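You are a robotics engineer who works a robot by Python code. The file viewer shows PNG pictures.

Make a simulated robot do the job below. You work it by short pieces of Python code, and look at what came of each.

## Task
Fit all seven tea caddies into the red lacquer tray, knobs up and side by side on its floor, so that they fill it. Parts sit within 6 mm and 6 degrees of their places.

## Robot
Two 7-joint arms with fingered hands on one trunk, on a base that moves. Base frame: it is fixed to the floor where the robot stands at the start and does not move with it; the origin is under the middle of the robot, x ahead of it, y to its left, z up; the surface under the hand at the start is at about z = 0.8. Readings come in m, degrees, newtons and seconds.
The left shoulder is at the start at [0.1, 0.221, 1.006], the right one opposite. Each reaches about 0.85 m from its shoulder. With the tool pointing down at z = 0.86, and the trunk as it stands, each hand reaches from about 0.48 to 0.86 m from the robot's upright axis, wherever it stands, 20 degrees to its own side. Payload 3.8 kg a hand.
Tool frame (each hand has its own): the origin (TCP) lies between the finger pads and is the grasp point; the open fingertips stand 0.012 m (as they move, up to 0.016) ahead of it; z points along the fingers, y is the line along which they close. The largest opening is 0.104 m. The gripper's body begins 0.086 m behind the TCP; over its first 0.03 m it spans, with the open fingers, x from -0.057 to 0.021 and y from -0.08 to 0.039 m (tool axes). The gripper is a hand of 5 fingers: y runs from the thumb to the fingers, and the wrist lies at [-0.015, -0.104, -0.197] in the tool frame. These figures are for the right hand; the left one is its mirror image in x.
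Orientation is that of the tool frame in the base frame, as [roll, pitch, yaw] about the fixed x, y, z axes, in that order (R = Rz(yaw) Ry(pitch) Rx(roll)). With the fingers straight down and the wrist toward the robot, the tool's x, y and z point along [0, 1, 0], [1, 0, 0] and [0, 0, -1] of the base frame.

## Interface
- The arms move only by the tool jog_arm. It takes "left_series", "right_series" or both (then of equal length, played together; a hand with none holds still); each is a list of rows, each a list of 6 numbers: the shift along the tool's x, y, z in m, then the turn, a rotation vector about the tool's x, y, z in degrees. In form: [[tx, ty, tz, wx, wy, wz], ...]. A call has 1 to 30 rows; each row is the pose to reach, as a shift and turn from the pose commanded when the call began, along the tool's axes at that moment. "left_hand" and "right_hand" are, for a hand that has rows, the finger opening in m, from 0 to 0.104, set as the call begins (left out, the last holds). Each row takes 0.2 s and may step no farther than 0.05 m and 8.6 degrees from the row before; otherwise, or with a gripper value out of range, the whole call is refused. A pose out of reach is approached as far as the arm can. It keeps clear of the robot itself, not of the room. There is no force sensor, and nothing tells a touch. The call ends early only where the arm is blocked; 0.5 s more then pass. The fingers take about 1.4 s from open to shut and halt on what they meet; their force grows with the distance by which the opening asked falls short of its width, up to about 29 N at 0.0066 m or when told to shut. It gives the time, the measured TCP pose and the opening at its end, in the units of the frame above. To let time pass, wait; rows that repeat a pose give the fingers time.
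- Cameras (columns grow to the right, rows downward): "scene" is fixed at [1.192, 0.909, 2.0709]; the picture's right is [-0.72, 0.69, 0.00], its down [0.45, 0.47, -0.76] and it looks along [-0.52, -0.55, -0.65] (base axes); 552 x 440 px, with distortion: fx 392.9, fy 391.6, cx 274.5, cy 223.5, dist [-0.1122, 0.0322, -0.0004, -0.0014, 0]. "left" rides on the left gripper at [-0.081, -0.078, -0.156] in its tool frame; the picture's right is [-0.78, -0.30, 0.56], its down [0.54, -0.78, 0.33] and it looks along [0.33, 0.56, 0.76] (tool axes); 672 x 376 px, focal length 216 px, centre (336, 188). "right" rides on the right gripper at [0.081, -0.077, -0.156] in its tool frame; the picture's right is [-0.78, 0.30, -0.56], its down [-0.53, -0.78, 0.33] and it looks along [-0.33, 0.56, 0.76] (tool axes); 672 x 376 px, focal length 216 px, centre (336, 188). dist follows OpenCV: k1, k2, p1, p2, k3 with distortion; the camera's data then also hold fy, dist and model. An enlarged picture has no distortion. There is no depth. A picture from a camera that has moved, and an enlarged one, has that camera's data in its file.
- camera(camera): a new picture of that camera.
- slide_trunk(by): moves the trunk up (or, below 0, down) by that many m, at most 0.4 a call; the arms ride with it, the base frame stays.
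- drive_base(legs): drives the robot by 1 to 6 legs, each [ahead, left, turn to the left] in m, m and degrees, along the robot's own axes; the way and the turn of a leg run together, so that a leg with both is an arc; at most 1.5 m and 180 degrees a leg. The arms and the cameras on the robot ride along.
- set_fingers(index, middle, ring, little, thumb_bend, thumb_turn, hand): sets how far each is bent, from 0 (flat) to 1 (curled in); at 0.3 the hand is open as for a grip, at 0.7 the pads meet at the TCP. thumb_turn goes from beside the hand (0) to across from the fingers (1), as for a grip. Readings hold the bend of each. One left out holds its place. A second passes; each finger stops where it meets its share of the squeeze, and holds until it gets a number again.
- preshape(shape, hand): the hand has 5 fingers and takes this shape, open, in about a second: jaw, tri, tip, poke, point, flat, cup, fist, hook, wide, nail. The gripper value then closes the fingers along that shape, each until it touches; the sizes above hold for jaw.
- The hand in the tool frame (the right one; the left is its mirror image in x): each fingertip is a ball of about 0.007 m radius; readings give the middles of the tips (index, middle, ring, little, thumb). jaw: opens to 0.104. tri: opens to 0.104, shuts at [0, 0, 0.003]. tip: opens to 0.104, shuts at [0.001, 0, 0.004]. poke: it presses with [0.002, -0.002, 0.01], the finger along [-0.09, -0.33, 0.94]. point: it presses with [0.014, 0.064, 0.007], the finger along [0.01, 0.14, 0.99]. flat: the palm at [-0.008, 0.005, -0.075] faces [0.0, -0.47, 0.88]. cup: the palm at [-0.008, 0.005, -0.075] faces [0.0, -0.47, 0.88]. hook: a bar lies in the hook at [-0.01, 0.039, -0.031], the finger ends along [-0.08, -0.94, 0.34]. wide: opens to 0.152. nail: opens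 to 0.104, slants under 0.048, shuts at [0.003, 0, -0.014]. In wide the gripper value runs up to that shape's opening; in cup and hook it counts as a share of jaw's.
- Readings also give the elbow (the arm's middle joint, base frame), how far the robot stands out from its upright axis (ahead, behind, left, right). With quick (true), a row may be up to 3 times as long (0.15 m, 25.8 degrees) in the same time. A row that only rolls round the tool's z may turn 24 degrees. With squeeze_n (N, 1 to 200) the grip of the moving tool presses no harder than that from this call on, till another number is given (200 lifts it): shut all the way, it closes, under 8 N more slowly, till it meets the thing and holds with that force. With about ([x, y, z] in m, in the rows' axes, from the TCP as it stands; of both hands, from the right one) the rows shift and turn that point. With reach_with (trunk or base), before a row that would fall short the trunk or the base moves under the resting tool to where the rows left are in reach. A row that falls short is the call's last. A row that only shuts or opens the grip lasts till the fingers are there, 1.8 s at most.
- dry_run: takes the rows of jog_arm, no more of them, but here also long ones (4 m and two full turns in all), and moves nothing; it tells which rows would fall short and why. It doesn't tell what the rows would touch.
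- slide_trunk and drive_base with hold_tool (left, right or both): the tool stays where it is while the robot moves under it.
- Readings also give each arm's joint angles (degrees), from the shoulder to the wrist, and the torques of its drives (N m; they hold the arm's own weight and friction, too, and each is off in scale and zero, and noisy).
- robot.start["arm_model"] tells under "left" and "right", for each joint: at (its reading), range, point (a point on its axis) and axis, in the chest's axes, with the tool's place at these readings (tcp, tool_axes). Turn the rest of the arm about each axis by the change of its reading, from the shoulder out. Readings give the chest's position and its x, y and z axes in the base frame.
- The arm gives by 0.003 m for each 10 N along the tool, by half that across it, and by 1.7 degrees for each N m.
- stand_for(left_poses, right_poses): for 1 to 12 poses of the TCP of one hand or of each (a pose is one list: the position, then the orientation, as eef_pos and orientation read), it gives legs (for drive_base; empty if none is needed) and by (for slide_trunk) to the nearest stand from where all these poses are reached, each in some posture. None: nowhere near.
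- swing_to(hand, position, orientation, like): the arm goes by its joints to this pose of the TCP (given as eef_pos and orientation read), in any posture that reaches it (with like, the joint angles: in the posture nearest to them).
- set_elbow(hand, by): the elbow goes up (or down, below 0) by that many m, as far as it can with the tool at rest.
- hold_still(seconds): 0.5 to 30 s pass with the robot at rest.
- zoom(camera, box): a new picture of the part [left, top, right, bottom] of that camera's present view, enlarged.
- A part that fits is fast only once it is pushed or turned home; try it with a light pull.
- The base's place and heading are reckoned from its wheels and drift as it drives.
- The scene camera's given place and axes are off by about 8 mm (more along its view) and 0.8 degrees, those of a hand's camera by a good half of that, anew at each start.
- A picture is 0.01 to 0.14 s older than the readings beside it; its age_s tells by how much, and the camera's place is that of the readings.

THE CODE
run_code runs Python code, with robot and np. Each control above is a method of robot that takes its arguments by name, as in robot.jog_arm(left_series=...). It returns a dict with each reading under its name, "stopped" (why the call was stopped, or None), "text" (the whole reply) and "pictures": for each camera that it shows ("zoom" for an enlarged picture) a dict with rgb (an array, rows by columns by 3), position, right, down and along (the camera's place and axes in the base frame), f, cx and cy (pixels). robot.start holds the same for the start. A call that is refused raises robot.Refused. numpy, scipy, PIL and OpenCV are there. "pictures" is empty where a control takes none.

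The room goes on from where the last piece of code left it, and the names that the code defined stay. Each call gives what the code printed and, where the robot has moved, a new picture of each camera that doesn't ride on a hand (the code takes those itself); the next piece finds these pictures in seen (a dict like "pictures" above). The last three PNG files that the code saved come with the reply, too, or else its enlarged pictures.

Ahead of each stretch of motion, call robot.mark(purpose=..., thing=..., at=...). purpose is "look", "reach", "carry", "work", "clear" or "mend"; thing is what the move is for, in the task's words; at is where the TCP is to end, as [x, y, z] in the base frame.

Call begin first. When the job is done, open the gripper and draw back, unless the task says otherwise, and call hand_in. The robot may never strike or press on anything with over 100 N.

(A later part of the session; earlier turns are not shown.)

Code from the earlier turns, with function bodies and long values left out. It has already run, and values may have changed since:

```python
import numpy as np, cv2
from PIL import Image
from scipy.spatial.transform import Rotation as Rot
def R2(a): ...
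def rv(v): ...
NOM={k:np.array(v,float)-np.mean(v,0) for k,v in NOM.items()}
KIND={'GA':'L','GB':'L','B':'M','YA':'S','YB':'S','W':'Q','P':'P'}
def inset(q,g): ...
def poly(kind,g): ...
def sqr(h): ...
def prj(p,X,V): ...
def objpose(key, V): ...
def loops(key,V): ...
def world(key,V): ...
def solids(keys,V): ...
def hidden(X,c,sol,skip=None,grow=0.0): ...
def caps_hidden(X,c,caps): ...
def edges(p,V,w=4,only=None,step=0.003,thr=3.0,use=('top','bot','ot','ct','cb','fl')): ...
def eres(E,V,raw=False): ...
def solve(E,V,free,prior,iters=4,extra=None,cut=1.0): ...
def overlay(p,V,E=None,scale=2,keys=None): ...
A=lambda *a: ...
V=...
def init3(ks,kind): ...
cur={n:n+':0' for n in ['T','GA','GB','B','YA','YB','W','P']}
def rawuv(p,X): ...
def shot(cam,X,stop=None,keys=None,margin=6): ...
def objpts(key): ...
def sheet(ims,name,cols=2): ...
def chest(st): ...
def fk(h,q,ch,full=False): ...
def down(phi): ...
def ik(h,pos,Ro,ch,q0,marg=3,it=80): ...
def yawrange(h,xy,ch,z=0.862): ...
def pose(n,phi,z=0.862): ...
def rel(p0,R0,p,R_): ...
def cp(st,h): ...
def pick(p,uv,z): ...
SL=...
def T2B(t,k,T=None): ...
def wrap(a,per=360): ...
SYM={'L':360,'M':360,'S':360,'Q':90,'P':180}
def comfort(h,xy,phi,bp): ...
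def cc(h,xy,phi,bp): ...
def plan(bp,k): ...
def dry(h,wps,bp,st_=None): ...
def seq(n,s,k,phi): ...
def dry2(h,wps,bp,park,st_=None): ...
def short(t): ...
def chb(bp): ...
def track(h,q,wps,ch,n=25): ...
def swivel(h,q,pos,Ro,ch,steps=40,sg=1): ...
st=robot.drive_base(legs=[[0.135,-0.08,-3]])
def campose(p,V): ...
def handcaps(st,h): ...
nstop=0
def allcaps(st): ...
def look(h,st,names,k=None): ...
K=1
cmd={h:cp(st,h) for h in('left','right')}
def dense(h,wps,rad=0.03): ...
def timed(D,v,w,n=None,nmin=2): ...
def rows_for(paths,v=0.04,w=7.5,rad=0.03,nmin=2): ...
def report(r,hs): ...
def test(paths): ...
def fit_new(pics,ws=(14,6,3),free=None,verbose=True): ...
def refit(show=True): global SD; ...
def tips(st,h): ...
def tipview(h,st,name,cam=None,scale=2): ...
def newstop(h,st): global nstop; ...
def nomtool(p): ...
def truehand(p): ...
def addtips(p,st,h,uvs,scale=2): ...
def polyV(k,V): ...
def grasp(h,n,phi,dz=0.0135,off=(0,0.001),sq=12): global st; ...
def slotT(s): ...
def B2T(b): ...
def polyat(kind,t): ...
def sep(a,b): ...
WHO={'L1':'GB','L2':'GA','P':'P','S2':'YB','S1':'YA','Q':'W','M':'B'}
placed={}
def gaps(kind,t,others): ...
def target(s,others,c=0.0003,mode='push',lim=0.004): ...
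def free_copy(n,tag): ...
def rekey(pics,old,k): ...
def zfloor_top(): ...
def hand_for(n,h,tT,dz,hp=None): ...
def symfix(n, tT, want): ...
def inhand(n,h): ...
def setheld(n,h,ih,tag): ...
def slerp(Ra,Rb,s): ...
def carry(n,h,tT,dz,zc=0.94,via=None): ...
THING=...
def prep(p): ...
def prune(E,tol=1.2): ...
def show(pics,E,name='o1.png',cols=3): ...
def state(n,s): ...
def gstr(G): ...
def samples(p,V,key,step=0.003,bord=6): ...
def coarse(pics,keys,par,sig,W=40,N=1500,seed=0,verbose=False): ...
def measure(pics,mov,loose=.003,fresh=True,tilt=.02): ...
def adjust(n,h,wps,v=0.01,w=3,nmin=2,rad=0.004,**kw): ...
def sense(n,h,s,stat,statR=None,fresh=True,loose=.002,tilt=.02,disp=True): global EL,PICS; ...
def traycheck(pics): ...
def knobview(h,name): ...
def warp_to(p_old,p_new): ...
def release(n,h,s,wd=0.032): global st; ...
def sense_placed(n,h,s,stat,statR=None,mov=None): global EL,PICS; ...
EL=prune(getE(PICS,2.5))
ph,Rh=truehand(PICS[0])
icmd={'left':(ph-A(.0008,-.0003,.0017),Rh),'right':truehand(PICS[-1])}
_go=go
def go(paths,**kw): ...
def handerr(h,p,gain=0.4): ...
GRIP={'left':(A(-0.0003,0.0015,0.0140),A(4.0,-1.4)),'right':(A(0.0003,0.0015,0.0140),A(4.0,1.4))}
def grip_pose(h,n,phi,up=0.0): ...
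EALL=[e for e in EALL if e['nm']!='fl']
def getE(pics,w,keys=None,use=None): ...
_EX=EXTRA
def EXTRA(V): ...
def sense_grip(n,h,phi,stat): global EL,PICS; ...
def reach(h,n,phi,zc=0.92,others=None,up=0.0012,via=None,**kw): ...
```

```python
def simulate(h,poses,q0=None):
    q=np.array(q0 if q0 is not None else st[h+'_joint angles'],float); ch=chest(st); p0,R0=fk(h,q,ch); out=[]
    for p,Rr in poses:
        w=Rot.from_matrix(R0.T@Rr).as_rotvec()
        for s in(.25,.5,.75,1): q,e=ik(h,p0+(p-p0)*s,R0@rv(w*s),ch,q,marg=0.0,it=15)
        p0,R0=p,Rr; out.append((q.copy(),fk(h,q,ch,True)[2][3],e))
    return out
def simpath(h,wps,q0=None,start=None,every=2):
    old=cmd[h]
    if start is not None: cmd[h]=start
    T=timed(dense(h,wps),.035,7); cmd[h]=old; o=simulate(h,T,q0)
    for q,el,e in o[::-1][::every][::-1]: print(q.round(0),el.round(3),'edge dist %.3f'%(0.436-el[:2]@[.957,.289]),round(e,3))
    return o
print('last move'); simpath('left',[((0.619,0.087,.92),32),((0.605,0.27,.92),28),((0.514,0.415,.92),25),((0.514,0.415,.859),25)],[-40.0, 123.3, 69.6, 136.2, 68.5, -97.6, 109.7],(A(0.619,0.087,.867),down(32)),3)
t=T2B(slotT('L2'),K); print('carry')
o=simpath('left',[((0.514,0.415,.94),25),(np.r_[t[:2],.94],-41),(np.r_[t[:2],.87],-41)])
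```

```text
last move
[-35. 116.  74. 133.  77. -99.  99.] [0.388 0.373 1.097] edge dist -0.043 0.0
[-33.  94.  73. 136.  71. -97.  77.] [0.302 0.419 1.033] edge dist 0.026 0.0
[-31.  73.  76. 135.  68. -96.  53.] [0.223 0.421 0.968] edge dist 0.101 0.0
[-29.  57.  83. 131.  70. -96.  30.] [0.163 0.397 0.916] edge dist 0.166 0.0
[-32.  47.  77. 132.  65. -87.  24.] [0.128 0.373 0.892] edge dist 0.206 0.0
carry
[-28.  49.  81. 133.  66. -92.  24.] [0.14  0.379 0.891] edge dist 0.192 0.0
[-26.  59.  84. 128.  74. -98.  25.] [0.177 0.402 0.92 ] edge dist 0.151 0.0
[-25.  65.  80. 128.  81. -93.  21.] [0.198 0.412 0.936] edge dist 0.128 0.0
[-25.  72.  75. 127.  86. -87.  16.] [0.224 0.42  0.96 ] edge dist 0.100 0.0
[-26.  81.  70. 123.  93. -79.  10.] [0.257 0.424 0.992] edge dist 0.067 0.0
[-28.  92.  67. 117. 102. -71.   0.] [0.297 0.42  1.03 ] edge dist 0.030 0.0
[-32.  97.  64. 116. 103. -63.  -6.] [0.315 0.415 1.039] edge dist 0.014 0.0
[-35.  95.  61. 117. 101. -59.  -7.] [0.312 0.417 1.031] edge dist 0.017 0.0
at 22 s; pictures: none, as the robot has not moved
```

```python
def close(n,h,phi,sq=12):
    p1,R1=grip_pose(h,n,phi); go({h:[(p1,R1)]},nmin=1,squeeze_n=sq,**{h+'_hand':0.0})
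    global st
    if st[h+'_gripper_width']>0.012: st=robot.jog_arm(**{h+'_series':[[0]*6],h+'_hand':0.0})
    print('width',st[h+'_gripper_width'],st[h+'_fingertips'],st[h+'_bend'])
    free_copy(n,f'g{nstop}')
def carry(n,h,tT,dz,zc=0.942,via=None,rad=0.03):
    ih=inhand(n,h); p1,R1=hand_for(n,h,tT,dz); keep=cmd[h]; cmd[h]=icmd[h]; p0,R0=cmd[h]
    robot.mark(purpose='carry',thing=THING[n],at=[float(x) for x in p1-[0,0,dz]])
    wp=[(np.r_[p0[:2],zc],R0)]+([(np.r_[via,zc],slerp(R0,R1,.5))] if via is not None else [])+[(np.r_[p1[:2],zc],R1),(p1,R1)]
    if go({h:wp},v=0.035,w=7,rad=rad) is None: cmd[h]=keep; return None
    return setheld(n,h,ih,f'h{nstop}')
close('GA','left',25)
```

```text
left pos [0.5146 0.4147 0.8594] err mm [ 2.2 -0.   1.7] rot err [ 0.45 -0.01 -0.15] w 0.0206 elbow [0.1234, 0.3602, 0.8788] q [-30.0, 44.1, 76.1, 135.4, 60.7, -85.5, 22.9]
clock 22.7 stopped None chest [0.1946, -0.0871, 1.0226]
width 0.0048 [[-0.0093, 0.0117, 0.0049], [0.0089, 0.0099, 0.0044], [0.0251, -0.0073, -0.0559], [0.036, -0.0075, -0.0618], [-0.0007, -0.0113, 0.0024]] [0.66, 0.68, 0.95, 0.96, 0.68, 1.0]
at 24 s; pictures: scene
```

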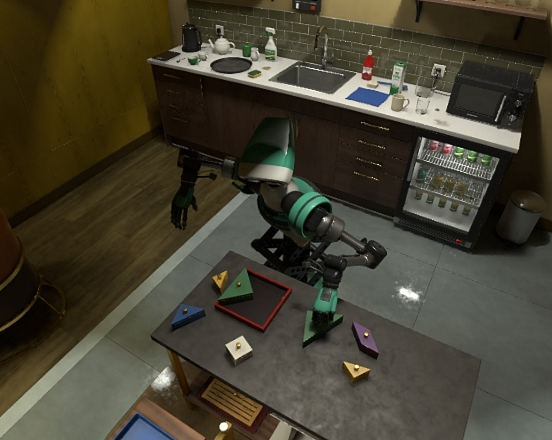

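```python
def sense_held(n,h,stat):
    global PICS,EL
    PICS=look(h,st,[n]+stat)+look('scene',st,[n]); EL=measure(PICS,[cur[n]],loose=.0015,tilt=.01); cmd[h]=handerr(h,PICS[0]); ih=inhand(n,h)
    print('in hand',ih[0],'tilt in tool',np.degrees(np.cross([0,0,-1],ih[1][:,2]))[:2].round(2),'pose',V[cur[n]],'was',V[n+':0'])
    return knobview(h,'')[0]
im=sense_held('GA','left',['T','GB','W'])
tH=slotT('L2')+[0.007,0,0]
if carry('GA','left',tH,0.031):
    sense('GA','left','L2',['T','GB','B','YA'],['T','GB','YA','B'],loose=.003,tilt=.04,disp=False)
    sheet([im,knobview('left','')[0]],'a0.png'); show([p for p in PICS if p['main']==cur['GA']],EL,'a1.png',2)
```

```text
stop18l score 0.73 [-0.29  0.89  0.03  0.1   0.05  0.16]
GA:g17 score 0.68 [ 0.24  0.19  0.46 -0.04  0.51 -0.03]
median px 0.12 {'GA:g17': array([0.34, 0.24, 0.54, 1.9 , 5.02, 2.9 ])}
hand - cmd mm [ 0.21 -0.2   1.09] deg [ 0.24 -0.07 -0.17] | hand - icmd [-0.53  0.27  1.41] [ 0.17  0.06 -0.27]
in hand [-0.      0.0012  0.0151] tilt in tool [ 4.04 -1.49] pose [ 0.5146  0.4159  0.8438  0.6492  0.0023 -0.0012] was [0.5146 0.4158 0.6503]
left pos [0.6613 0.1816 0.8979] err mm [1.6 1.1 0. ] rot err [ 0.03  0.03 -0.09] w 0.0049 elbow [0.2989, 0.4185, 1.0219] q [-28.6, 91.4, 60.0, 118.8, 101.2, -60.2, -8.2]
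clock 27.0 stopped None chest [0.1956, -0.0867, 1.0227]
stop19l score 0.62 [-0.45  0.09 -0.73 -0.05  0.32  0.24]
stop20r score 0.80 [-0.03  0.43 -0.44  0.15 -0.54 -0.02]
GA:h18 score 0.71 [-0.11  0.02 -0.19 -0.38 -0.04  0.68]
median px 0.20 {'GA:h18': array([0.11, 0.16, 0.17, 1.62, 2.63, 3.12])}
top shift mm [7.11 0.28] yaw -0.62 {'far': 0.6, 'right': 8.5, 'left': -5.0, 'L1': 4.6}
bottom shift mm [7.37 1.54] yaw -0.62 {'far': 1.9, 'right': 8.8, 'left': -5.2, 'L1': 3.9}
height over floor 30.3 mm tilt [-0.14  1.63]
hand - cmd mm [ 1.1   0.38 -1.22] deg [ 0.14  0.26 -0.06] | hand - icmd [ 1.1   0.38 -1.22] [ 0.14  0.26 -0.06]
in hand [-0.0012  0.0005  0.0145] tilt in tool [ 4.89 -2.6 ] bottom corners over floor [32.2 28.9 30. ]
at 27 s; pictures: scene, a0.png, a1.png
```

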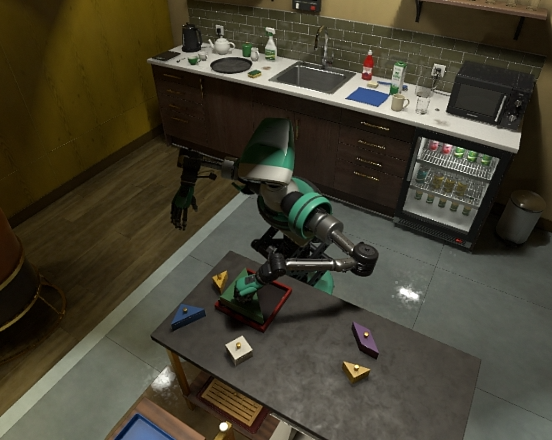

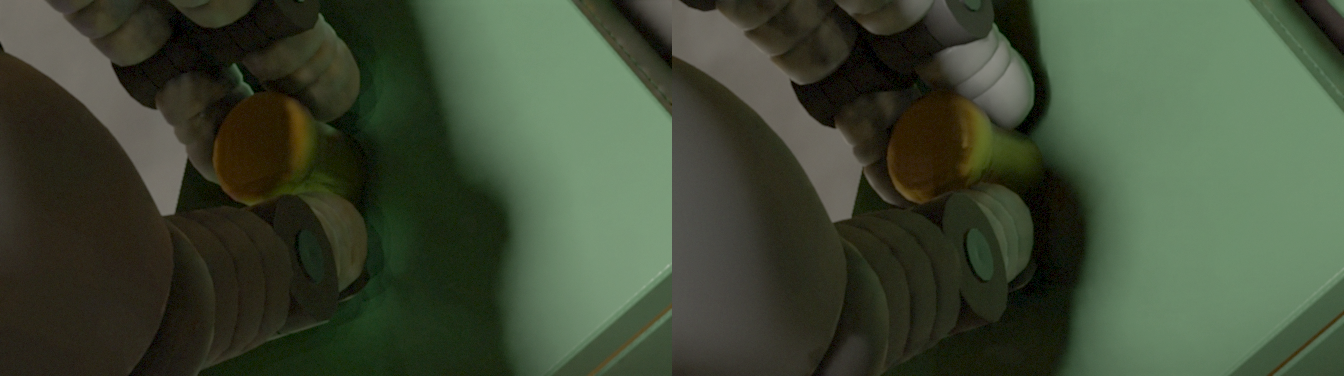

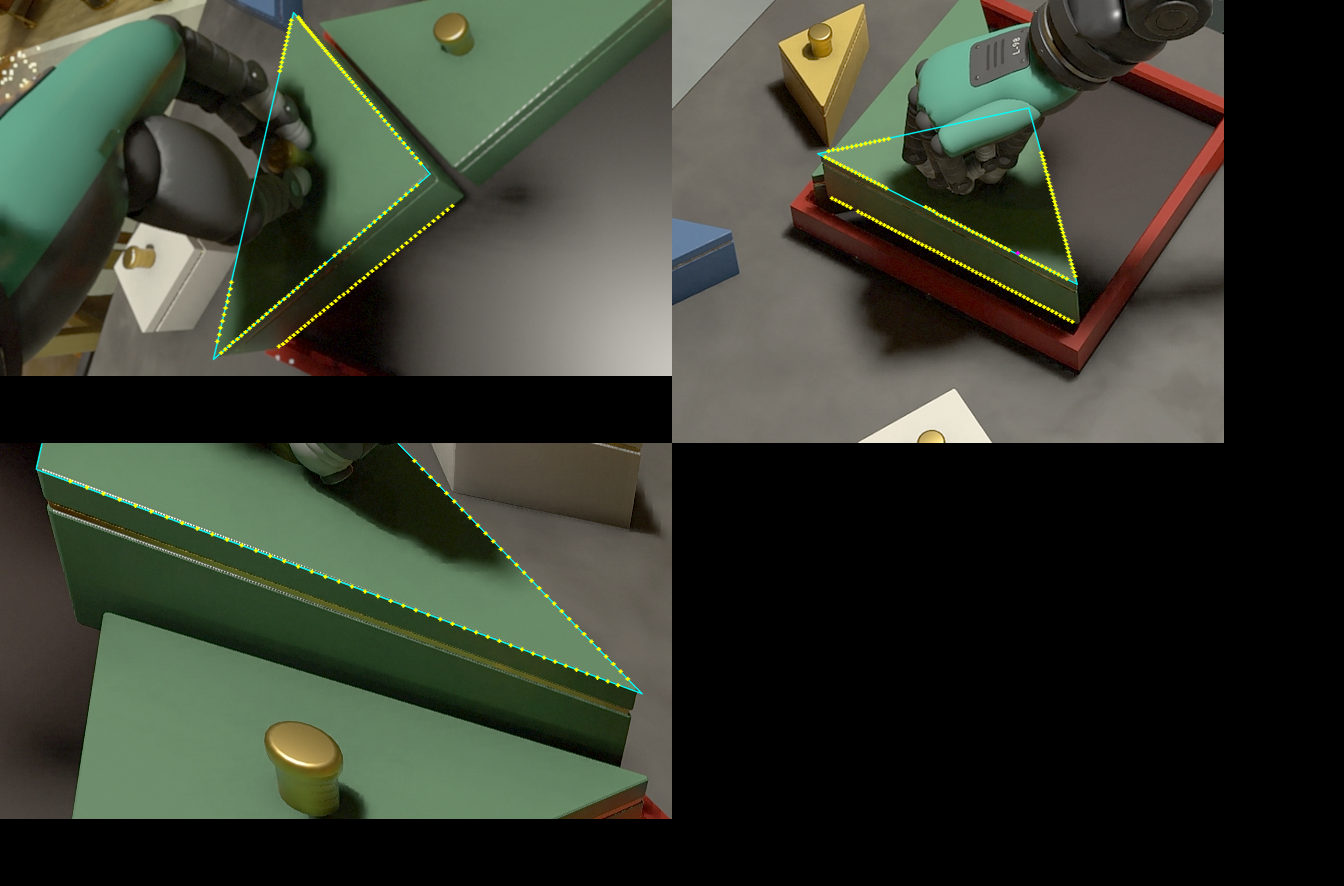

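```python
placed['L1']=B2T(V[cur['GB']]); placed['L1'][2]=slotT('L1')[2]+np.radians(wrap(np.degrees(placed['L1'][2]-slotT('L1')[2])))
tE=slotT('L2')+[0.0003,-0.0002,0]; tF=target('L2',placed); print(gstr(gaps('L',tE,placed)),(tF-slotT('L2'))*1000,gstr(gaps('L',tF,placed)))
if adjust('GA','left',[(tE,0.027),(tE,0.015),((tE+tF)/2,0.002)],v=0.007):
    sense('GA','left','L2',['T','GB','B','YA'],['T','GB','YA','B'],disp=False); traycheck(PICS)
    show([p for p in PICS if p['main']==cur['GA']],EL,'a1.png',2)
```

```text
{'far': 1.2, 'right': 2.1, 'left': 1.5, 'L1': 1.1} [-1.4856 -1.106   0.    ] {'far': 0.3, 'right': 0.3, 'left': 3.3, 'L1': 0.4}
left pos [0.665  0.1737 0.8685] err mm [ 1.5 -0.1  0.2] rot err [-0.13 -0.16  0.22] w 0.0049 elbow [0.2915, 0.4205, 1.015] q [-30.4, 90.2, 57.0, 121.5, 96.1, -54.8, -6.3]
clock 28.8 stopped None chest [0.1955, -0.0868, 1.0227]
stop21l score 0.59 [ 0.31  0.56 -0.85 -0.26  0.35  0.09]
stop22r score 0.81 [-0.16  0.24 -0.64 -0.07 -0.25 -0.2 ]
GA:h20 score 0.67 [-0.56  0.2  -0.   -0.08 -0.07 -0.07]
median px 0.20 {'GA:h20': array([0.1 , 0.16, 0.18, 1.65, 2.82, 3.4 ])}
top shift mm [0.1  0.27] yaw -0.10 {'far': 1.5, 'right': 1.8, 'left': 1.7, 'L1': 0.5}
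bottom shift mm [-0.02  0.24] yaw -0.10 {'far': 1.5, 'right': 1.7, 'left': 1.9, 'L1': 0.4}
height over floor 2.0 mm tilt [-0.13 -0.09]
hand - cmd mm [-1.23  0.4   0.02] deg [-0.12 -0.1   0.11] | hand - icmd [-0.66  0.67 -0.72] [-0.03  0.06  0.07]
in hand [-0.0011  0.0006  0.0145] tilt in tool [ 4.88 -2.61] bottom corners over floor [2.  2.3 1.8]
tray moved mm [ 0.03 -0.02] deg 0.03
at 29 s; pictures: scene, a1.png
```

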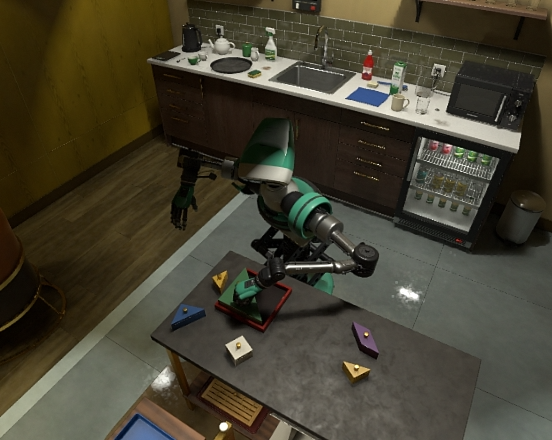

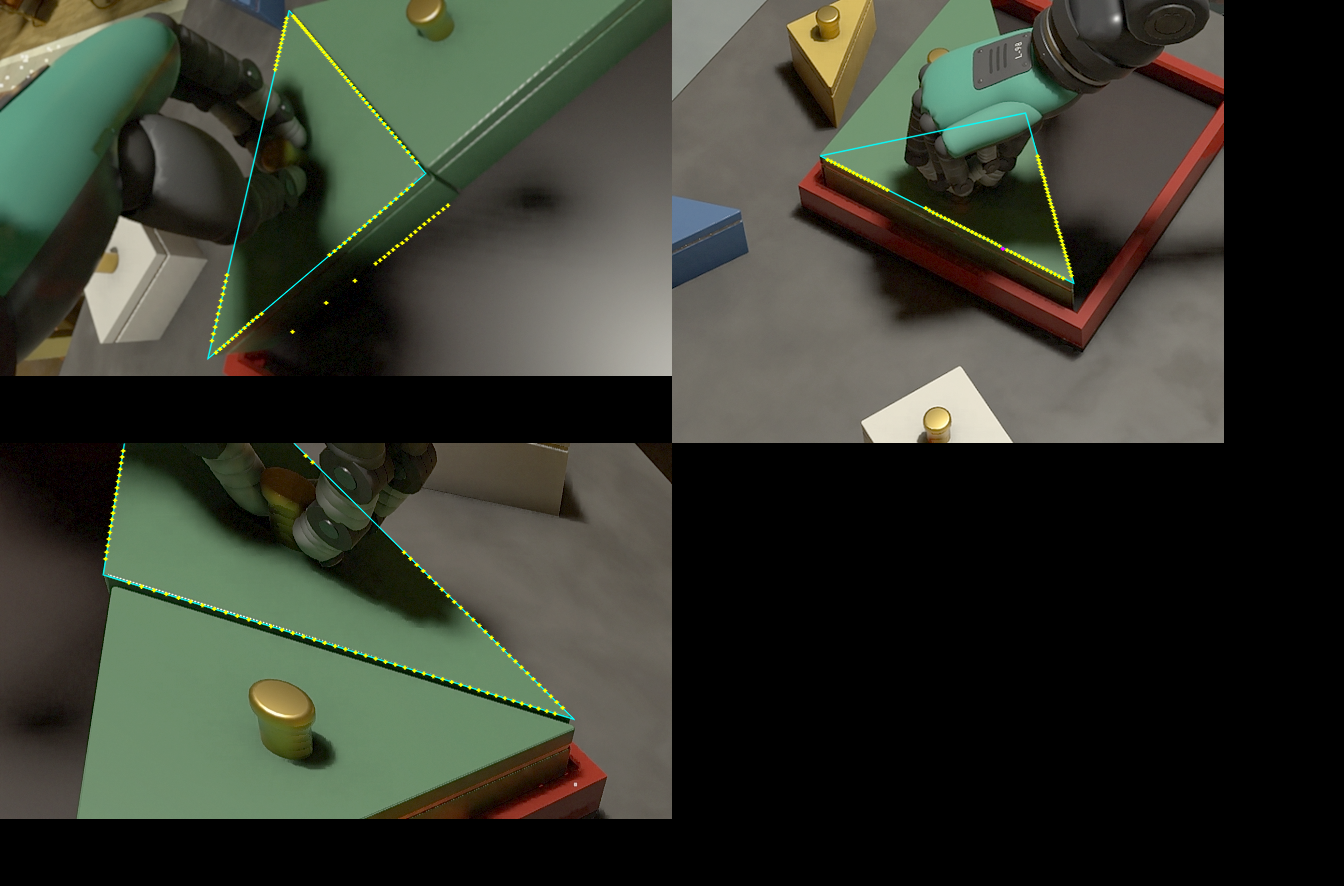

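```python
tS=tF+[-0.0004,-0.0006,0]
adjust('GA','left',[(tS,0.0012),(tS,-0.0004)],v=0.002,w=1)
release('GA','left','L2')
sense_placed('GA','left','L2',['T','B','YA'],['T','YA','B'],mov=['GA','GB'])
show([p for p in PICS if p['main'] in(cur['GA'],cur['GB'])],EL,'a1.png',3)
```

```text
left pos [0.6663 0.173  0.867 ] err mm [1.6 0.2 1. ] rot err [-0.14 -0.15  0.01] w 0.0049 elbow [0.2933, 0.4189, 1.0167] q [-30.6, 90.9, 56.6, 121.1, 96.1, -54.2, -6.1]
clock 29.7 stopped None chest [0.1952, -0.0868, 1.0228]
left pos [0.6672 0.172  0.8678] err mm [ 2.5 -0.8  1.8] rot err [ 0.32  0.25 -0.16] w 0.0391 elbow [0.2985, 0.4211, 1.0177] q [-30.5, 91.5, 56.6, 120.9, 96.1, -54.6, -5.8]
clock 31.4 stopped None chest [0.1951, -0.087, 1.0228]
stop23l score 0.56 [ 0.52  0.1  -0.47 -0.6  -0.11  0.31]
stop24r score 0.79 [ 0.26  0.44 -0.4   0.12 -0.78 -0.04]
GA:t22 score 0.67 [-0.17  0.12  0.01]
GB:t13 score 0.79 [-0.14 -0.15  0.01]
median px 0.16 {'GA:t22': array([0.09, 0.17, 1.48]), 'GB:t13': array([0.11, 0.11, 1.19])}
hand - cmd mm [ 0.23 -0.37  1.67] deg [ 0.37  0.26 -0.04] | hand - icmd [-0.17  0.03  1.23] [0.35 0.29 0.  ]
L1 [-1.48 -0.69] yaw 0.02 {'far': 1.1, 'near': 2.5, 'right': -0.1, 'L2': 0.7}
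L2 [-1.88 -1.42] yaw 0.07 {'far': -0.1, 'right': -0.1, 'left': 3.6, 'L1': 0.7}
tray moved mm [ 0.03 -0.01] deg 0.03
at 32 s; pictures: scene
```

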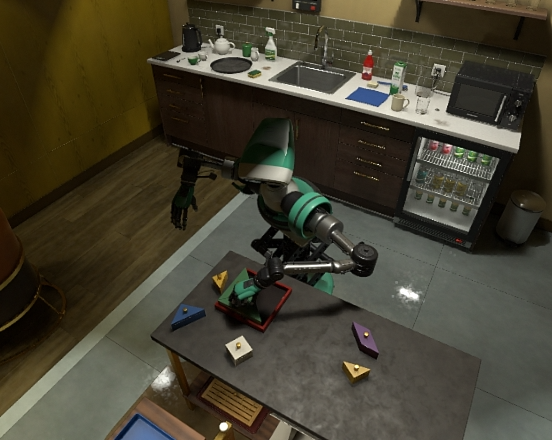

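```python
HI=0.1013
def polyat(kind,t): return inset(NOM[kind]*V['U'][0],0.0)@R2(t[2]).T+t[:2]
def gaps(kind,t,others):
    q=polyat(kind,t); out={}
    for nm,n in(('far',(0,-1)),('near',(0,1)),('right',(-1,0)),('left',(1,0))):
        g=HI-(q@np.array(n)).max()
        if g<0.012: out[nm]=(g,-np.array(n,float))
    for s,to in others.items():
        g,n=sep(polyat(SL[s][0],to),q)
        if g<0.012: out[s]=(g,n)
    return out
GRIP['left']=(A(-0.0006,0.0010,0.0140),A(4.6,-2.1)); GRIP['right']=(A(0.0006,0.0010,0.0140),A(4.6,2.1))
def preview(h,n,s,phi,via=None,via2=None):
    a=V[n+':0'][:2]; t=T2B(slotT(s),K); D=seq(n,s,1,0)[1]; p0,R0=cmd[h]
    w1=[(np.r_[p0[:2],.92],R0)]+([(np.r_[via,.92],slerp(R0,down(phi),.5))] if via is not None else [])+[(np.r_[a,.92],phi),(np.r_[a,.858],phi)]
    w2=[(np.r_[a,.942],phi)]+([(np.r_[via2,.942],phi+D/2)] if via2 is not None else [])+[(np.r_[t[:2],.942],phi+D),(np.r_[t[:2],.866],phi+D)]
    print(n,phi,'>',round(phi+D),test({h:w1+w2})); o=simpath(h,w1,every=4); print(' carry'); simpath(h,w2,o[-1][0],(np.r_[a,.858],down(phi)),4)
preview('left','P','P',10); preview('left','P','P',-10)
```

```text
P 10 > -30 every row is in reach
[-28.  93.  59. 120.  99. -59.  -5.] [0.299 0.42  1.026] edge dist 0.028 0.0
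[-23.  71.  69. 123.  94. -79.  -6.] [0.222 0.418 0.95 ] edge dist 0.103 0.0
[-23.  57.  81. 118.  89. -92. -11.] [0.173 0.396 0.906] edge dist 0.156 0.0
[-25.  53.  91. 103.  82. -98. -19.] [0.156 0.389 0.902] edge dist 0.175 0.0
[-25.  47.  87.  98.  77. -91. -25.] [0.137 0.372 0.882] edge dist 0.197 0.0
 carry
[-26.  48.  89.  98.  78. -93. -24.] [0.14  0.376 0.887] edge dist 0.193 0.0
[ -25.   56.   93.  104.   84. -101.  -16.] [0.163 0.395 0.912] edge dist 0.166 0.0
[-24.  60.  84. 118.  92. -96.  -8.] [0.182 0.404 0.921] edge dist 0.145 0.0
[-25.  75.  74. 124.  98. -84.  -0.] [0.234 0.422 0.969] edge dist 0.091 0.0
[-31.  75.  64. 128.  92. -70.  -2.] [0.23  0.421 0.967] edge dist 0.094 0.0
P -10 > -50 every row is in reach
[-28.  93.  59. 120.  99. -59.  -5.] [0.299 0.42  1.026] edge dist 0.028 0.0
[-23.  71.  68. 121.  98. -79. -12.] [0.225 0.419 0.953] edge dist 0.100 0.0
[-23.  59.  80. 113.  96. -93. -23.] [0.182 0.4   0.912] edge dist 0.147 0.0
[ -24.   57.   90.   95.   90. -102.  -36.] [0.17  0.398 0.912] edge dist 0.158 0.0
[-25.  52.  87.  88.  87. -98. -45.] [0.155 0.386 0.896] edge dist 0.176 0.0
 carry
[-25.  54.  88.  88.  87. -99. -44.] [0.158 0.389 0.901] edge dist 0.172 0.0
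[ -24.   60.   92.   94.   93. -105.  -35.] [0.179 0.404 0.923] edge dist 0.148 0.0
[-23.  64.  82. 110. 102. -98. -27.] [0.195 0.409 0.931] edge dist 0.131 0.0
[-24.  78.  71. 116. 110. -85. -23.] [0.246 0.423 0.979] edge dist 0.079 0.0
[-30.  78.  62. 120. 106. -72. -27.] [0.245 0.423 0.978] edge dist 0.079 0.0
at 32 s; pictures: scene
```

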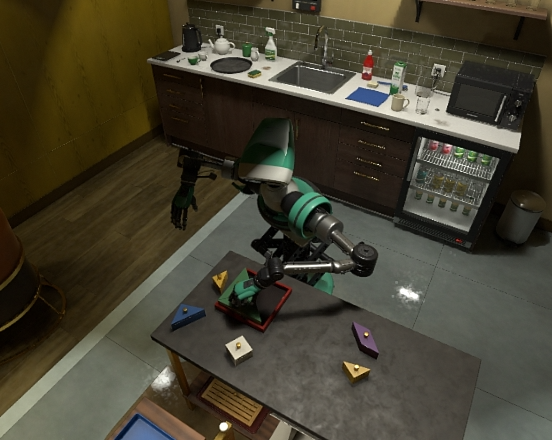

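```python
if reach('left','P',5,left_hand=0.036): sense_grip('P','left',5,['T','GA','W','YB'])
```

```text
left pos [0.4389 0.5755 0.8604] err mm [1.7 0.2 1.5] rot err [ 0.21 -0.08  0.11] w 0.0355 elbow [0.1262, 0.3659, 0.8809] q [-27.2, 44.9, 88.7, 98.8, 81.8, -87.3, -31.4]
clock 35.3 stopped None chest [0.1933, -0.0888, 1.0254]
stop25l score 0.74 [ 0.19  0.73 -0.85 -0.53 -0.08  0.15]
median px 0.19 {}
hand - cmd mm [-1.65 -0.6   1.82] deg [0.23 0.05 0.31] | hand - icmd [-1.65 -0.6   1.82] [0.23 0.05 0.31]
to go (tool axes) mm [0.3 1.4 3.2] [-0.04 -0.25  0.29]
at 35 s; pictures: scene, g25.png
```

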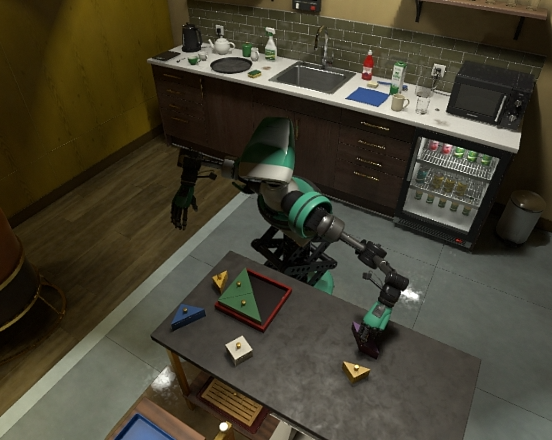

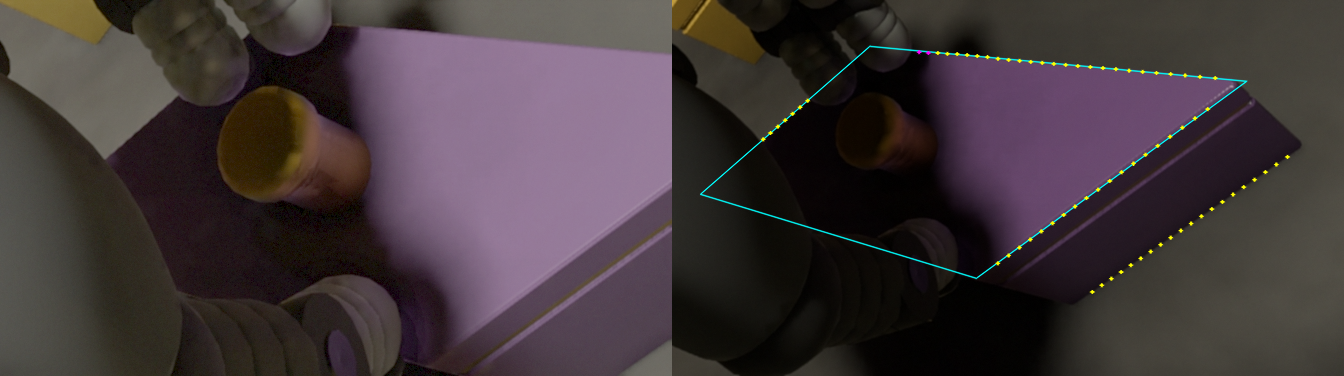

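```python
def update_placed(names):
    for m in names:
        sl=[a for a,b in WHO.items() if b==m][0]; tt=B2T(V[cur[m]]); s0=slotT(sl); tt[2]=s0[2]+np.radians(wrap(np.degrees(tt[2]-s0[2]),SYM[KIND[m]])); placed[sl]=tt
    for sl,tt in placed.items(): print(sl,((tt-slotT(sl))[:2]*1000).round(2),'yaw %.2f'%np.degrees(tt[2]-slotT(sl)[2]),gstr(gaps(SL[sl][0],tt,{a:b for a,b in placed.items() if a!=sl})))
def survey(names,h=None,stat=(),name='s1.png'):
    ps=look('scene',st,names+['T'])+(look(h,st,names+['T']+list(stat)) if h else [])
    E=measure(ps,[cur[m] for m in names],loose=.001,fresh=h is not None); update_placed(names); traycheck(ps)
    p=[p for p in ps if p['main']==cur['T']][0]; q=p['rgb']; p['rgb']=(255*(q/255.)**0.7).astype(np.uint8)
    Image.fromarray(overlay(p,V,None,2,keys=[cur[m] for m in names])).save(name); p['rgb']=q; return ps,E
survey(['GA','GB'],'right',['YA','B'])
def close(n,h,phi,sq=12):
    global st
    p1,R1=grip_pose(h,n,phi); row=[float(x) for x in rel(*cmd[h],p1,R1)]
    st=robot.jog_arm(**{h+'_series':[row,row],h+'_hand':0.0},squeeze_n=sq)
    icmd[h]=(icmd[h][0]+icmd[h][1]@np.array(row[:3]),icmd[h][1]@rv(np.radians(row[3:]))); cmd[h]=(p1,R1); report(st,[h])
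    if st[h+'_gripper_width']>0.012: print('closing on'); st=robot.jog_arm(**{h+'_series':[[0]*6],h+'_hand':0.0})
    print('width',st[h+'_gripper_width'],st[h+'_fingertips'],st[h+'_bend'])
    free_copy(n,f'g{nstop}')
close('P','left',5)
im=sense_held('P','left',['T','GA','W','YB'])
tH=symfix('P',slotT('P')+[-0.002,0.007,0],-40)
if st['left_gripper_width']>0.003 and carry('P','left',tH,0.031):
    sense('P','left','P',['T','GB','GA','B'],['T','GB','YA','B'],loose=.003,tilt=.04,disp=False)
    sheet([im,knobview('left','')[0]],'a0.png'); show([p for p in PICS if p['main']==cur['P']],EL,'a1.png',2)
```

```text
stop26r score 0.80 [-0.29  0.31 -0.17  0.29 -0.52  0.03]
GA:t22 score 0.90 [0.07 0.27 0.  ]
GB:t13 score 0.90 [-0.13  0.02  0.03]
median px 0.12 {'GA:t22': array([0.11, 0.24, 1.98]), 'GB:t13': array([0.12, 0.12, 1.48])}
L1 [-1.48 -0.66] yaw 0.02 {'far': 0.9, 'near': 2.2, 'right': 0.0, 'L2': 0.2}
L2 [-1.99 -1.44] yaw -0.00 {'far': 0.1, 'right': -0.5, 'left': 3.5, 'L1': 0.2}
tray moved mm [ 0.05 -0.  ] deg 0.03
left pos [0.4389 0.5743 0.8602] err mm [ 1.7 -1.   2.5] rot err [ 0.01 -0.1  -0.29] w 0.025 elbow [0.1282, 0.3637, 0.8803] q [-27.0, 45.0, 88.4, 98.5, 82.2, -87.4, -31.8]
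clock 36.2 stopped None chest [0.1929, -0.089, 1.0253]
closing on
width 0.0066 [[-0.0091, 0.0119, 0.0038], [0.0082, 0.0135, 0.0034], [0.0255, -0.0067, -0.0547], [0.037, -0.0077, -0.0621], [0.0001, -0.0144, 0.0037]] [0.65, 0.65, 0.95, 0.96, 0.68, 1.0]
stop27l score 0.78 [ 0.14  0.4  -0.48 -0.28  0.13  0.03]
P:g26 score 0.70 [ 0.44  0.4   0.13  0.1  -0.01 -0.31]
median px 0.20 {'P:g26': array([0.31, 0.27, 0.49, 2.74, 4.55, 5.25])}
hand - cmd mm [ 0.79 -1.16  1.83] deg [ 0.17 -0.08 -0.21] | hand - icmd [-0.2  -1.5   2.92] [ 0.31 -0.05 -0.02]
in hand [0.0008 0.0007 0.0157] tilt in tool [ 4.56 -2.35] pose [ 0.4399  0.5757  0.844   0.9961 -0.0014 -0.0023] was [0.4393 0.5754 0.9929]
left pos [0.5955 0.2292 0.8968] err mm [ 1.6  0.7 -1.7] rot err [-0.26 -0.1   0.18] w 0.0036 elbow [0.221, 0.421, 0.9576] q [-29.1, 71.5, 68.3, 129.8, 96.6, -71.1, -8.6]
clock 40.7 stopped None chest [0.1957, -0.0884, 1.0225]
stop28l score 0.72 [ 0.23 -0.32 -1.05 -0.13 -0.42  0.28]
stop29r score 0.85 [-0.6   0.07 -0.62  0.27 -0.06 -0.  ]
P:h27 score 0.66 [ 0.45 -0.7  -0.11 -1.31 -0.5   0.39]
median px 0.16 {'P:h27': array([0.21, 0.17, 0.28, 2.61, 7.87, 5.35])}
top shift mm [-4.29  6.29] yaw -2.14 {'far': 6.9, 'left': 4.9, 'L2': 1.2}
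bottom shift mm [-4.81  6.99] yaw -2.14 {'far': 7.6, 'left': 5.4, 'L2': 1.3}
height over floor 31.0 mm tilt [-0.89  0.66]
hand - cmd mm [-0.03 -0.26 -0.99] deg [-0.22 -0.2   0.16] | hand - icmd [-0.03 -0.26 -0.99] [-0.22 -0.2   0.16]
in hand [0.0002 0.0029 0.0149] tilt in tool [ 4.86 -3.39] bottom corners over floor [32.4 30.9 29.6 31.1]
at 41 s; pictures: scene, s1.png, a0.png, a1.png
```

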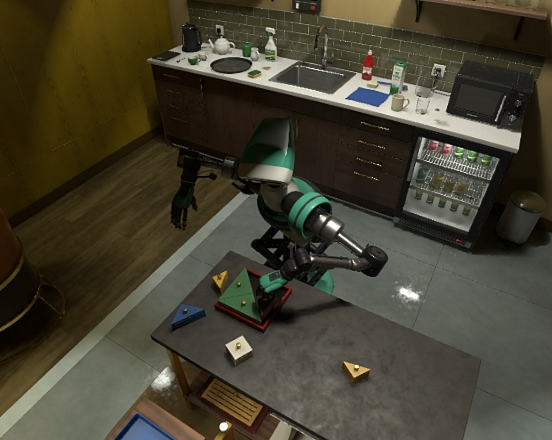

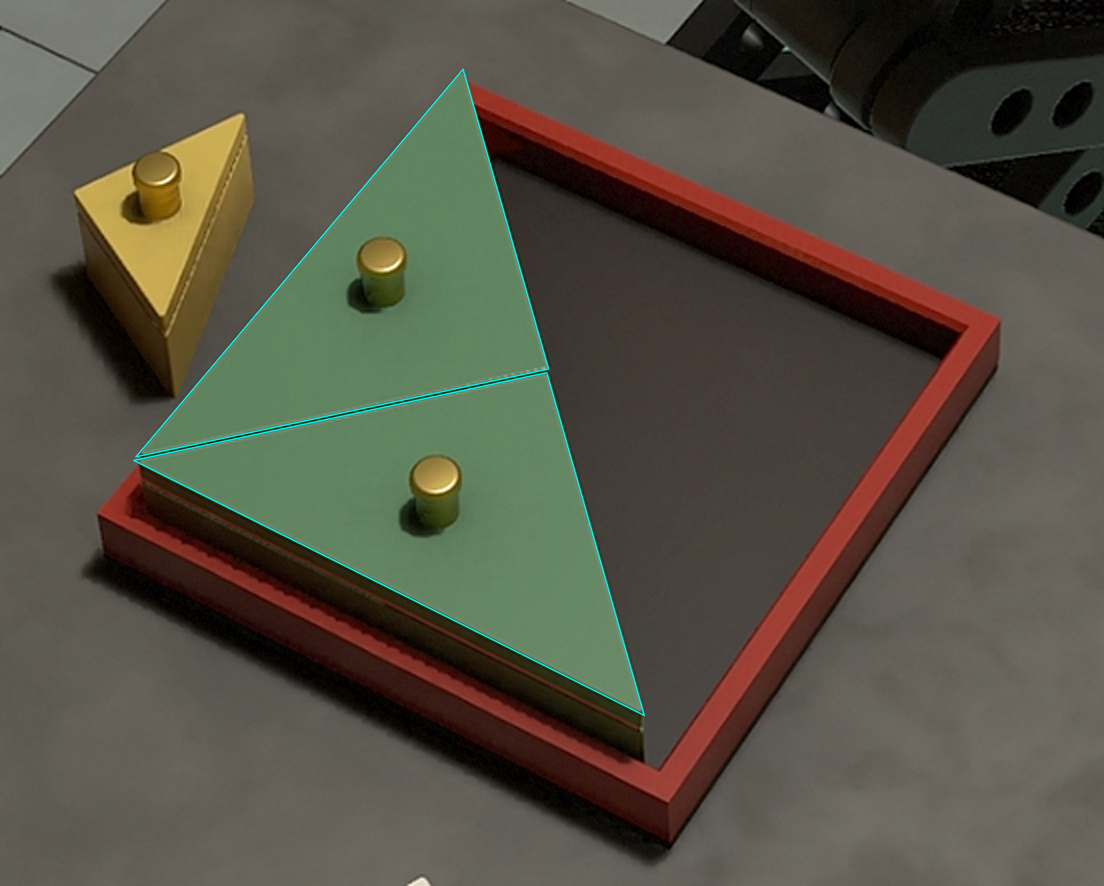

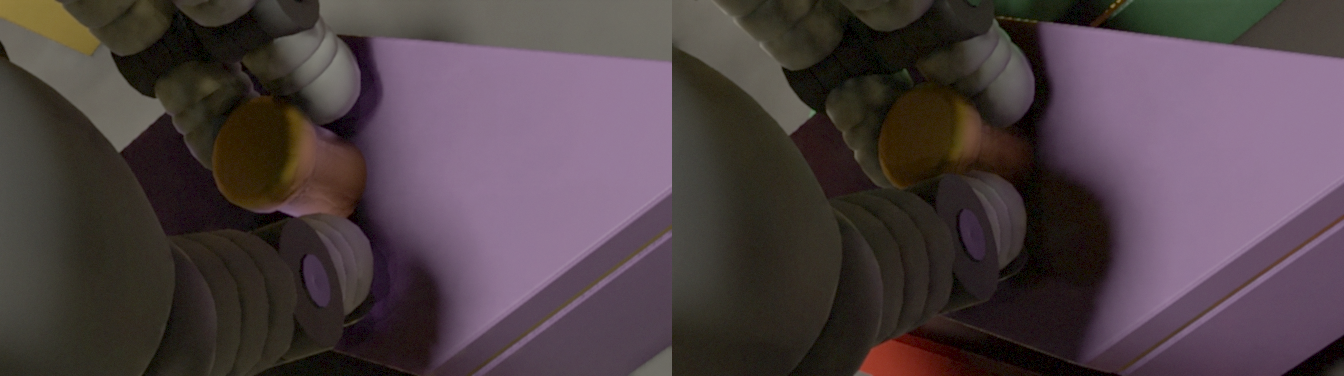

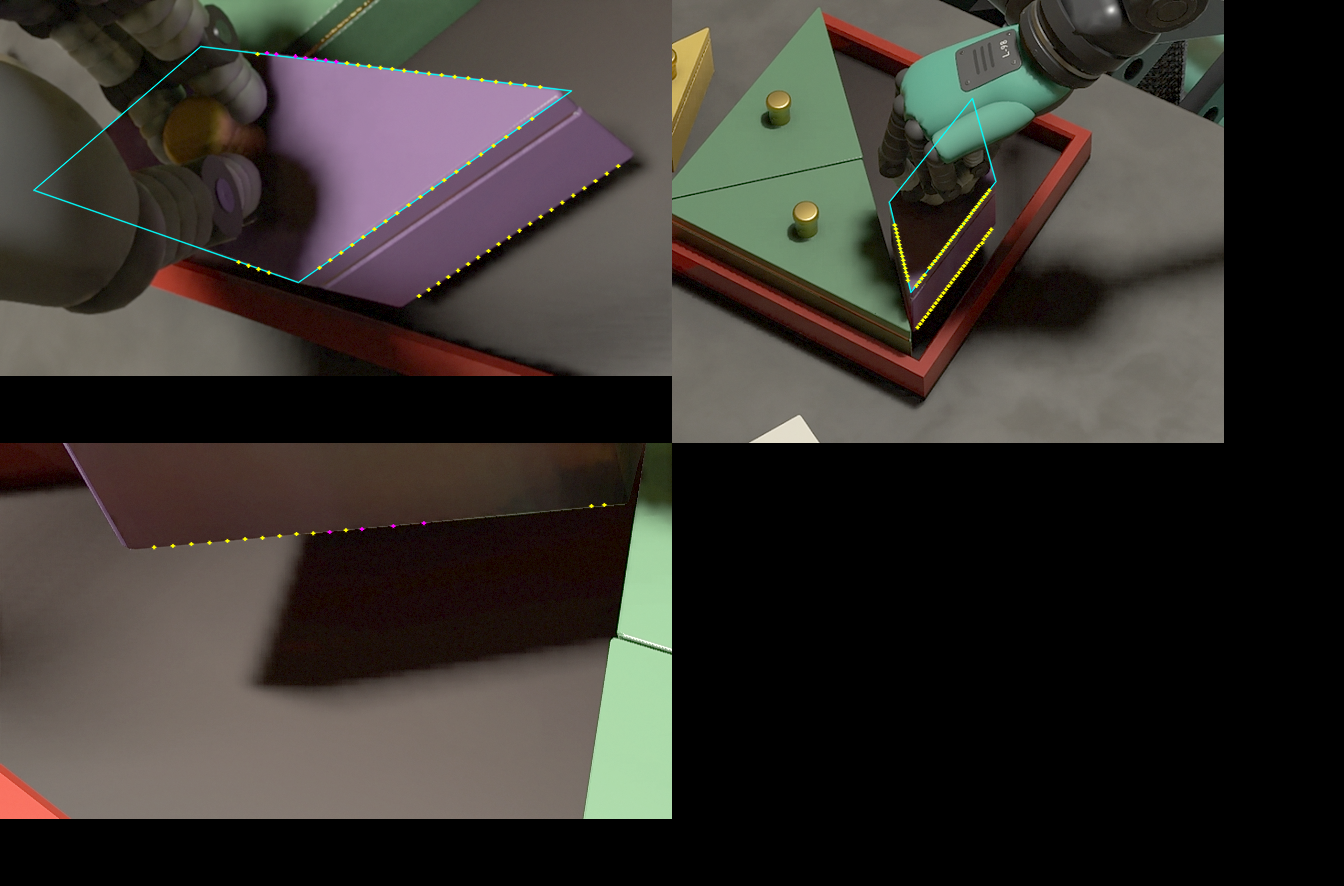

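```python
def S(n,s,dx,dy): return symfix(n,slotT(s)+[dx/1000,dy/1000,0],0)
print(gstr(gaps('P',S('P','P',-1.5,3.5),placed)),gstr(gaps('P',S('P','P',-0.3,-1.8),placed)))
if adjust('P','left',[(S('P','P',-1.5,3.5),0.026),(S('P','P',-1.2,2.5),0.012),(S('P','P',-0.3,-0.3),0.002)],v=0.007):
    sense('P','left','P',['T','GB','GA','B'],['T','GB','YA','B'],disp=False); traycheck(PICS)
    show([p for p in PICS if p['main']==cur['P']],EL,'a1.png',2)
```

```text
{'far': 5.0, 'left': 3.0, 'L2': 3.8} {'far': -0.3, 'left': 1.8, 'L2': 0.9}
left pos [0.5995 0.2342 0.8688] err mm [0.7 0.6 0.3] rot err [-0.23  0.01 -0.23] w 0.0036 elbow [0.2104, 0.4158, 0.9495] q [-30.9, 69.4, 64.9, 130.8, 91.4, -67.2, -8.6]
clock 42.6 stopped None chest [0.1956, -0.0884, 1.0225]
stop30l score 0.71 [ 0.28  0.29 -0.75 -0.1  -0.16  0.25]
stop31r score 0.84 [-0.28 -0.07 -0.64  0.09 -0.2  -0.16]
P:h29 score 0.58 [-0.06  0.06 -0.17 -1.63 -1.25  0.28]
median px 0.15 {'P:h29': array([ 0.3 ,  0.23,  0.38,  3.76, 12.7 ,  6.96])}
top shift mm [-0.46 -1.09] yaw -3.06 {'far': -0.8, 'left': 0.7, 'L2': -2.4}
bottom shift mm [-0.21 -0.24] yaw -3.06 {'far': 0.1, 'left': 0.4, 'L2': -1.6}
height over floor 0.6 mm tilt [0.   1.13]
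hand - cmd mm [ 0.09  0.44 -0.18] deg [-0.17  0.07 -0.27] | hand - icmd [ 0.13  0.23 -0.78] [-0.3  -0.04 -0.18]
in hand [0.0003 0.0035 0.0162] tilt in tool [ 5.83 -3.83] bottom corners over floor [ 1.9 -0.  -0.7  1.2]
tray moved mm [ 0.07 -0.05] deg 0.03
at 43 s; pictures: scene, a1.png
```

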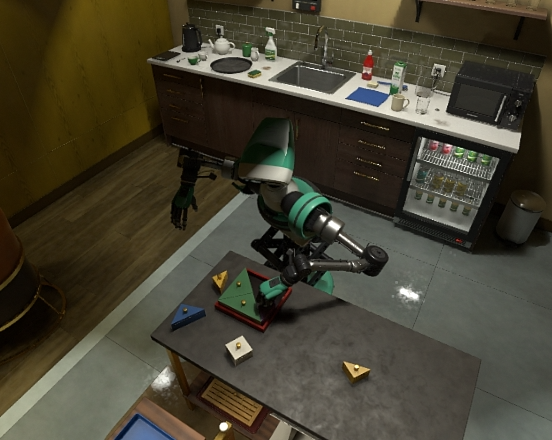

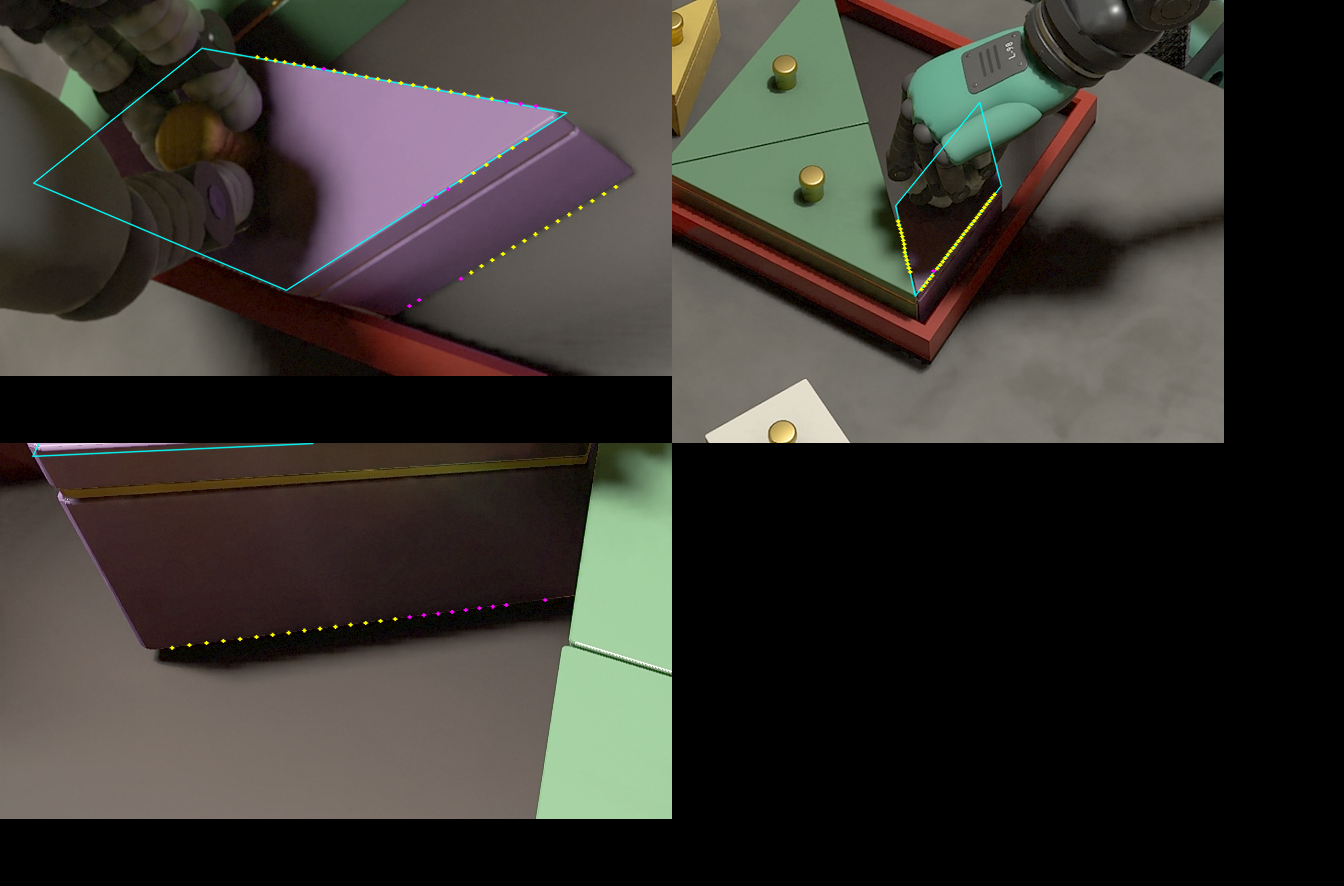

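```python
print(st['left_fingertips'],st['left_bend'])
coarse(PICS,[cur['P']],cur['P'],[.002,.002,.002,.04,.04,.04],verbose=True,N=3000,seed=2)
EL=measure(PICS,[cur['P']],fresh=False,tilt=.05); state('P','P'); ih=inhand('P','left'); print(ih[0],np.degrees(np.cross([0,0,-1],ih[1][:,2]))[:2])
show([p for p in PICS if p['main'] in(cur['P'],cur['GA'])],EL,'a1.png',2)
p=shot('scene',objpts(cur['P'])); Image.fromarray((255*(p['rgb']/255.)**0.55).astype(np.uint8)).resize((1104,886),Image.BICUBIC).save('a2.png')
sheet([knobview('left','')[0]],'a0.png',1)
```

```text
[[-0.009, 0.01, 0.0046], [0.0087, 0.0092, 0.0044], [0.0252, -0.0044, -0.0653], [0.0369, -0.0053, -0.0709], [0.0006, -0.0082, 0.0033]] [0.68, 0.68, 1.0, 1.0, 0.7, 1.0]
P:h29 score 0.64 [-0.38 -0.03  0.45  0.06 -0.57 -0.3 ]
median px 0.15 {'P:h29': array([ 0.28,  0.19,  0.33,  3.99, 14.33,  7.  ])}
top shift mm [-0.53 -0.82] yaw -3.44 {'far': -0.6, 'left': 0.6, 'L2': -2.7}
bottom shift mm [-1.15  0.67] yaw -3.44 {'far': 0.8, 'left': 1.2, 'L2': -2.1}
height over floor 0.3 mm tilt [-1.29  1.58]
[0.     0.0034 0.0164] [ 5.4908 -5.1537]
at 43 s; pictures: a1.png, a2.png, a0.png
```

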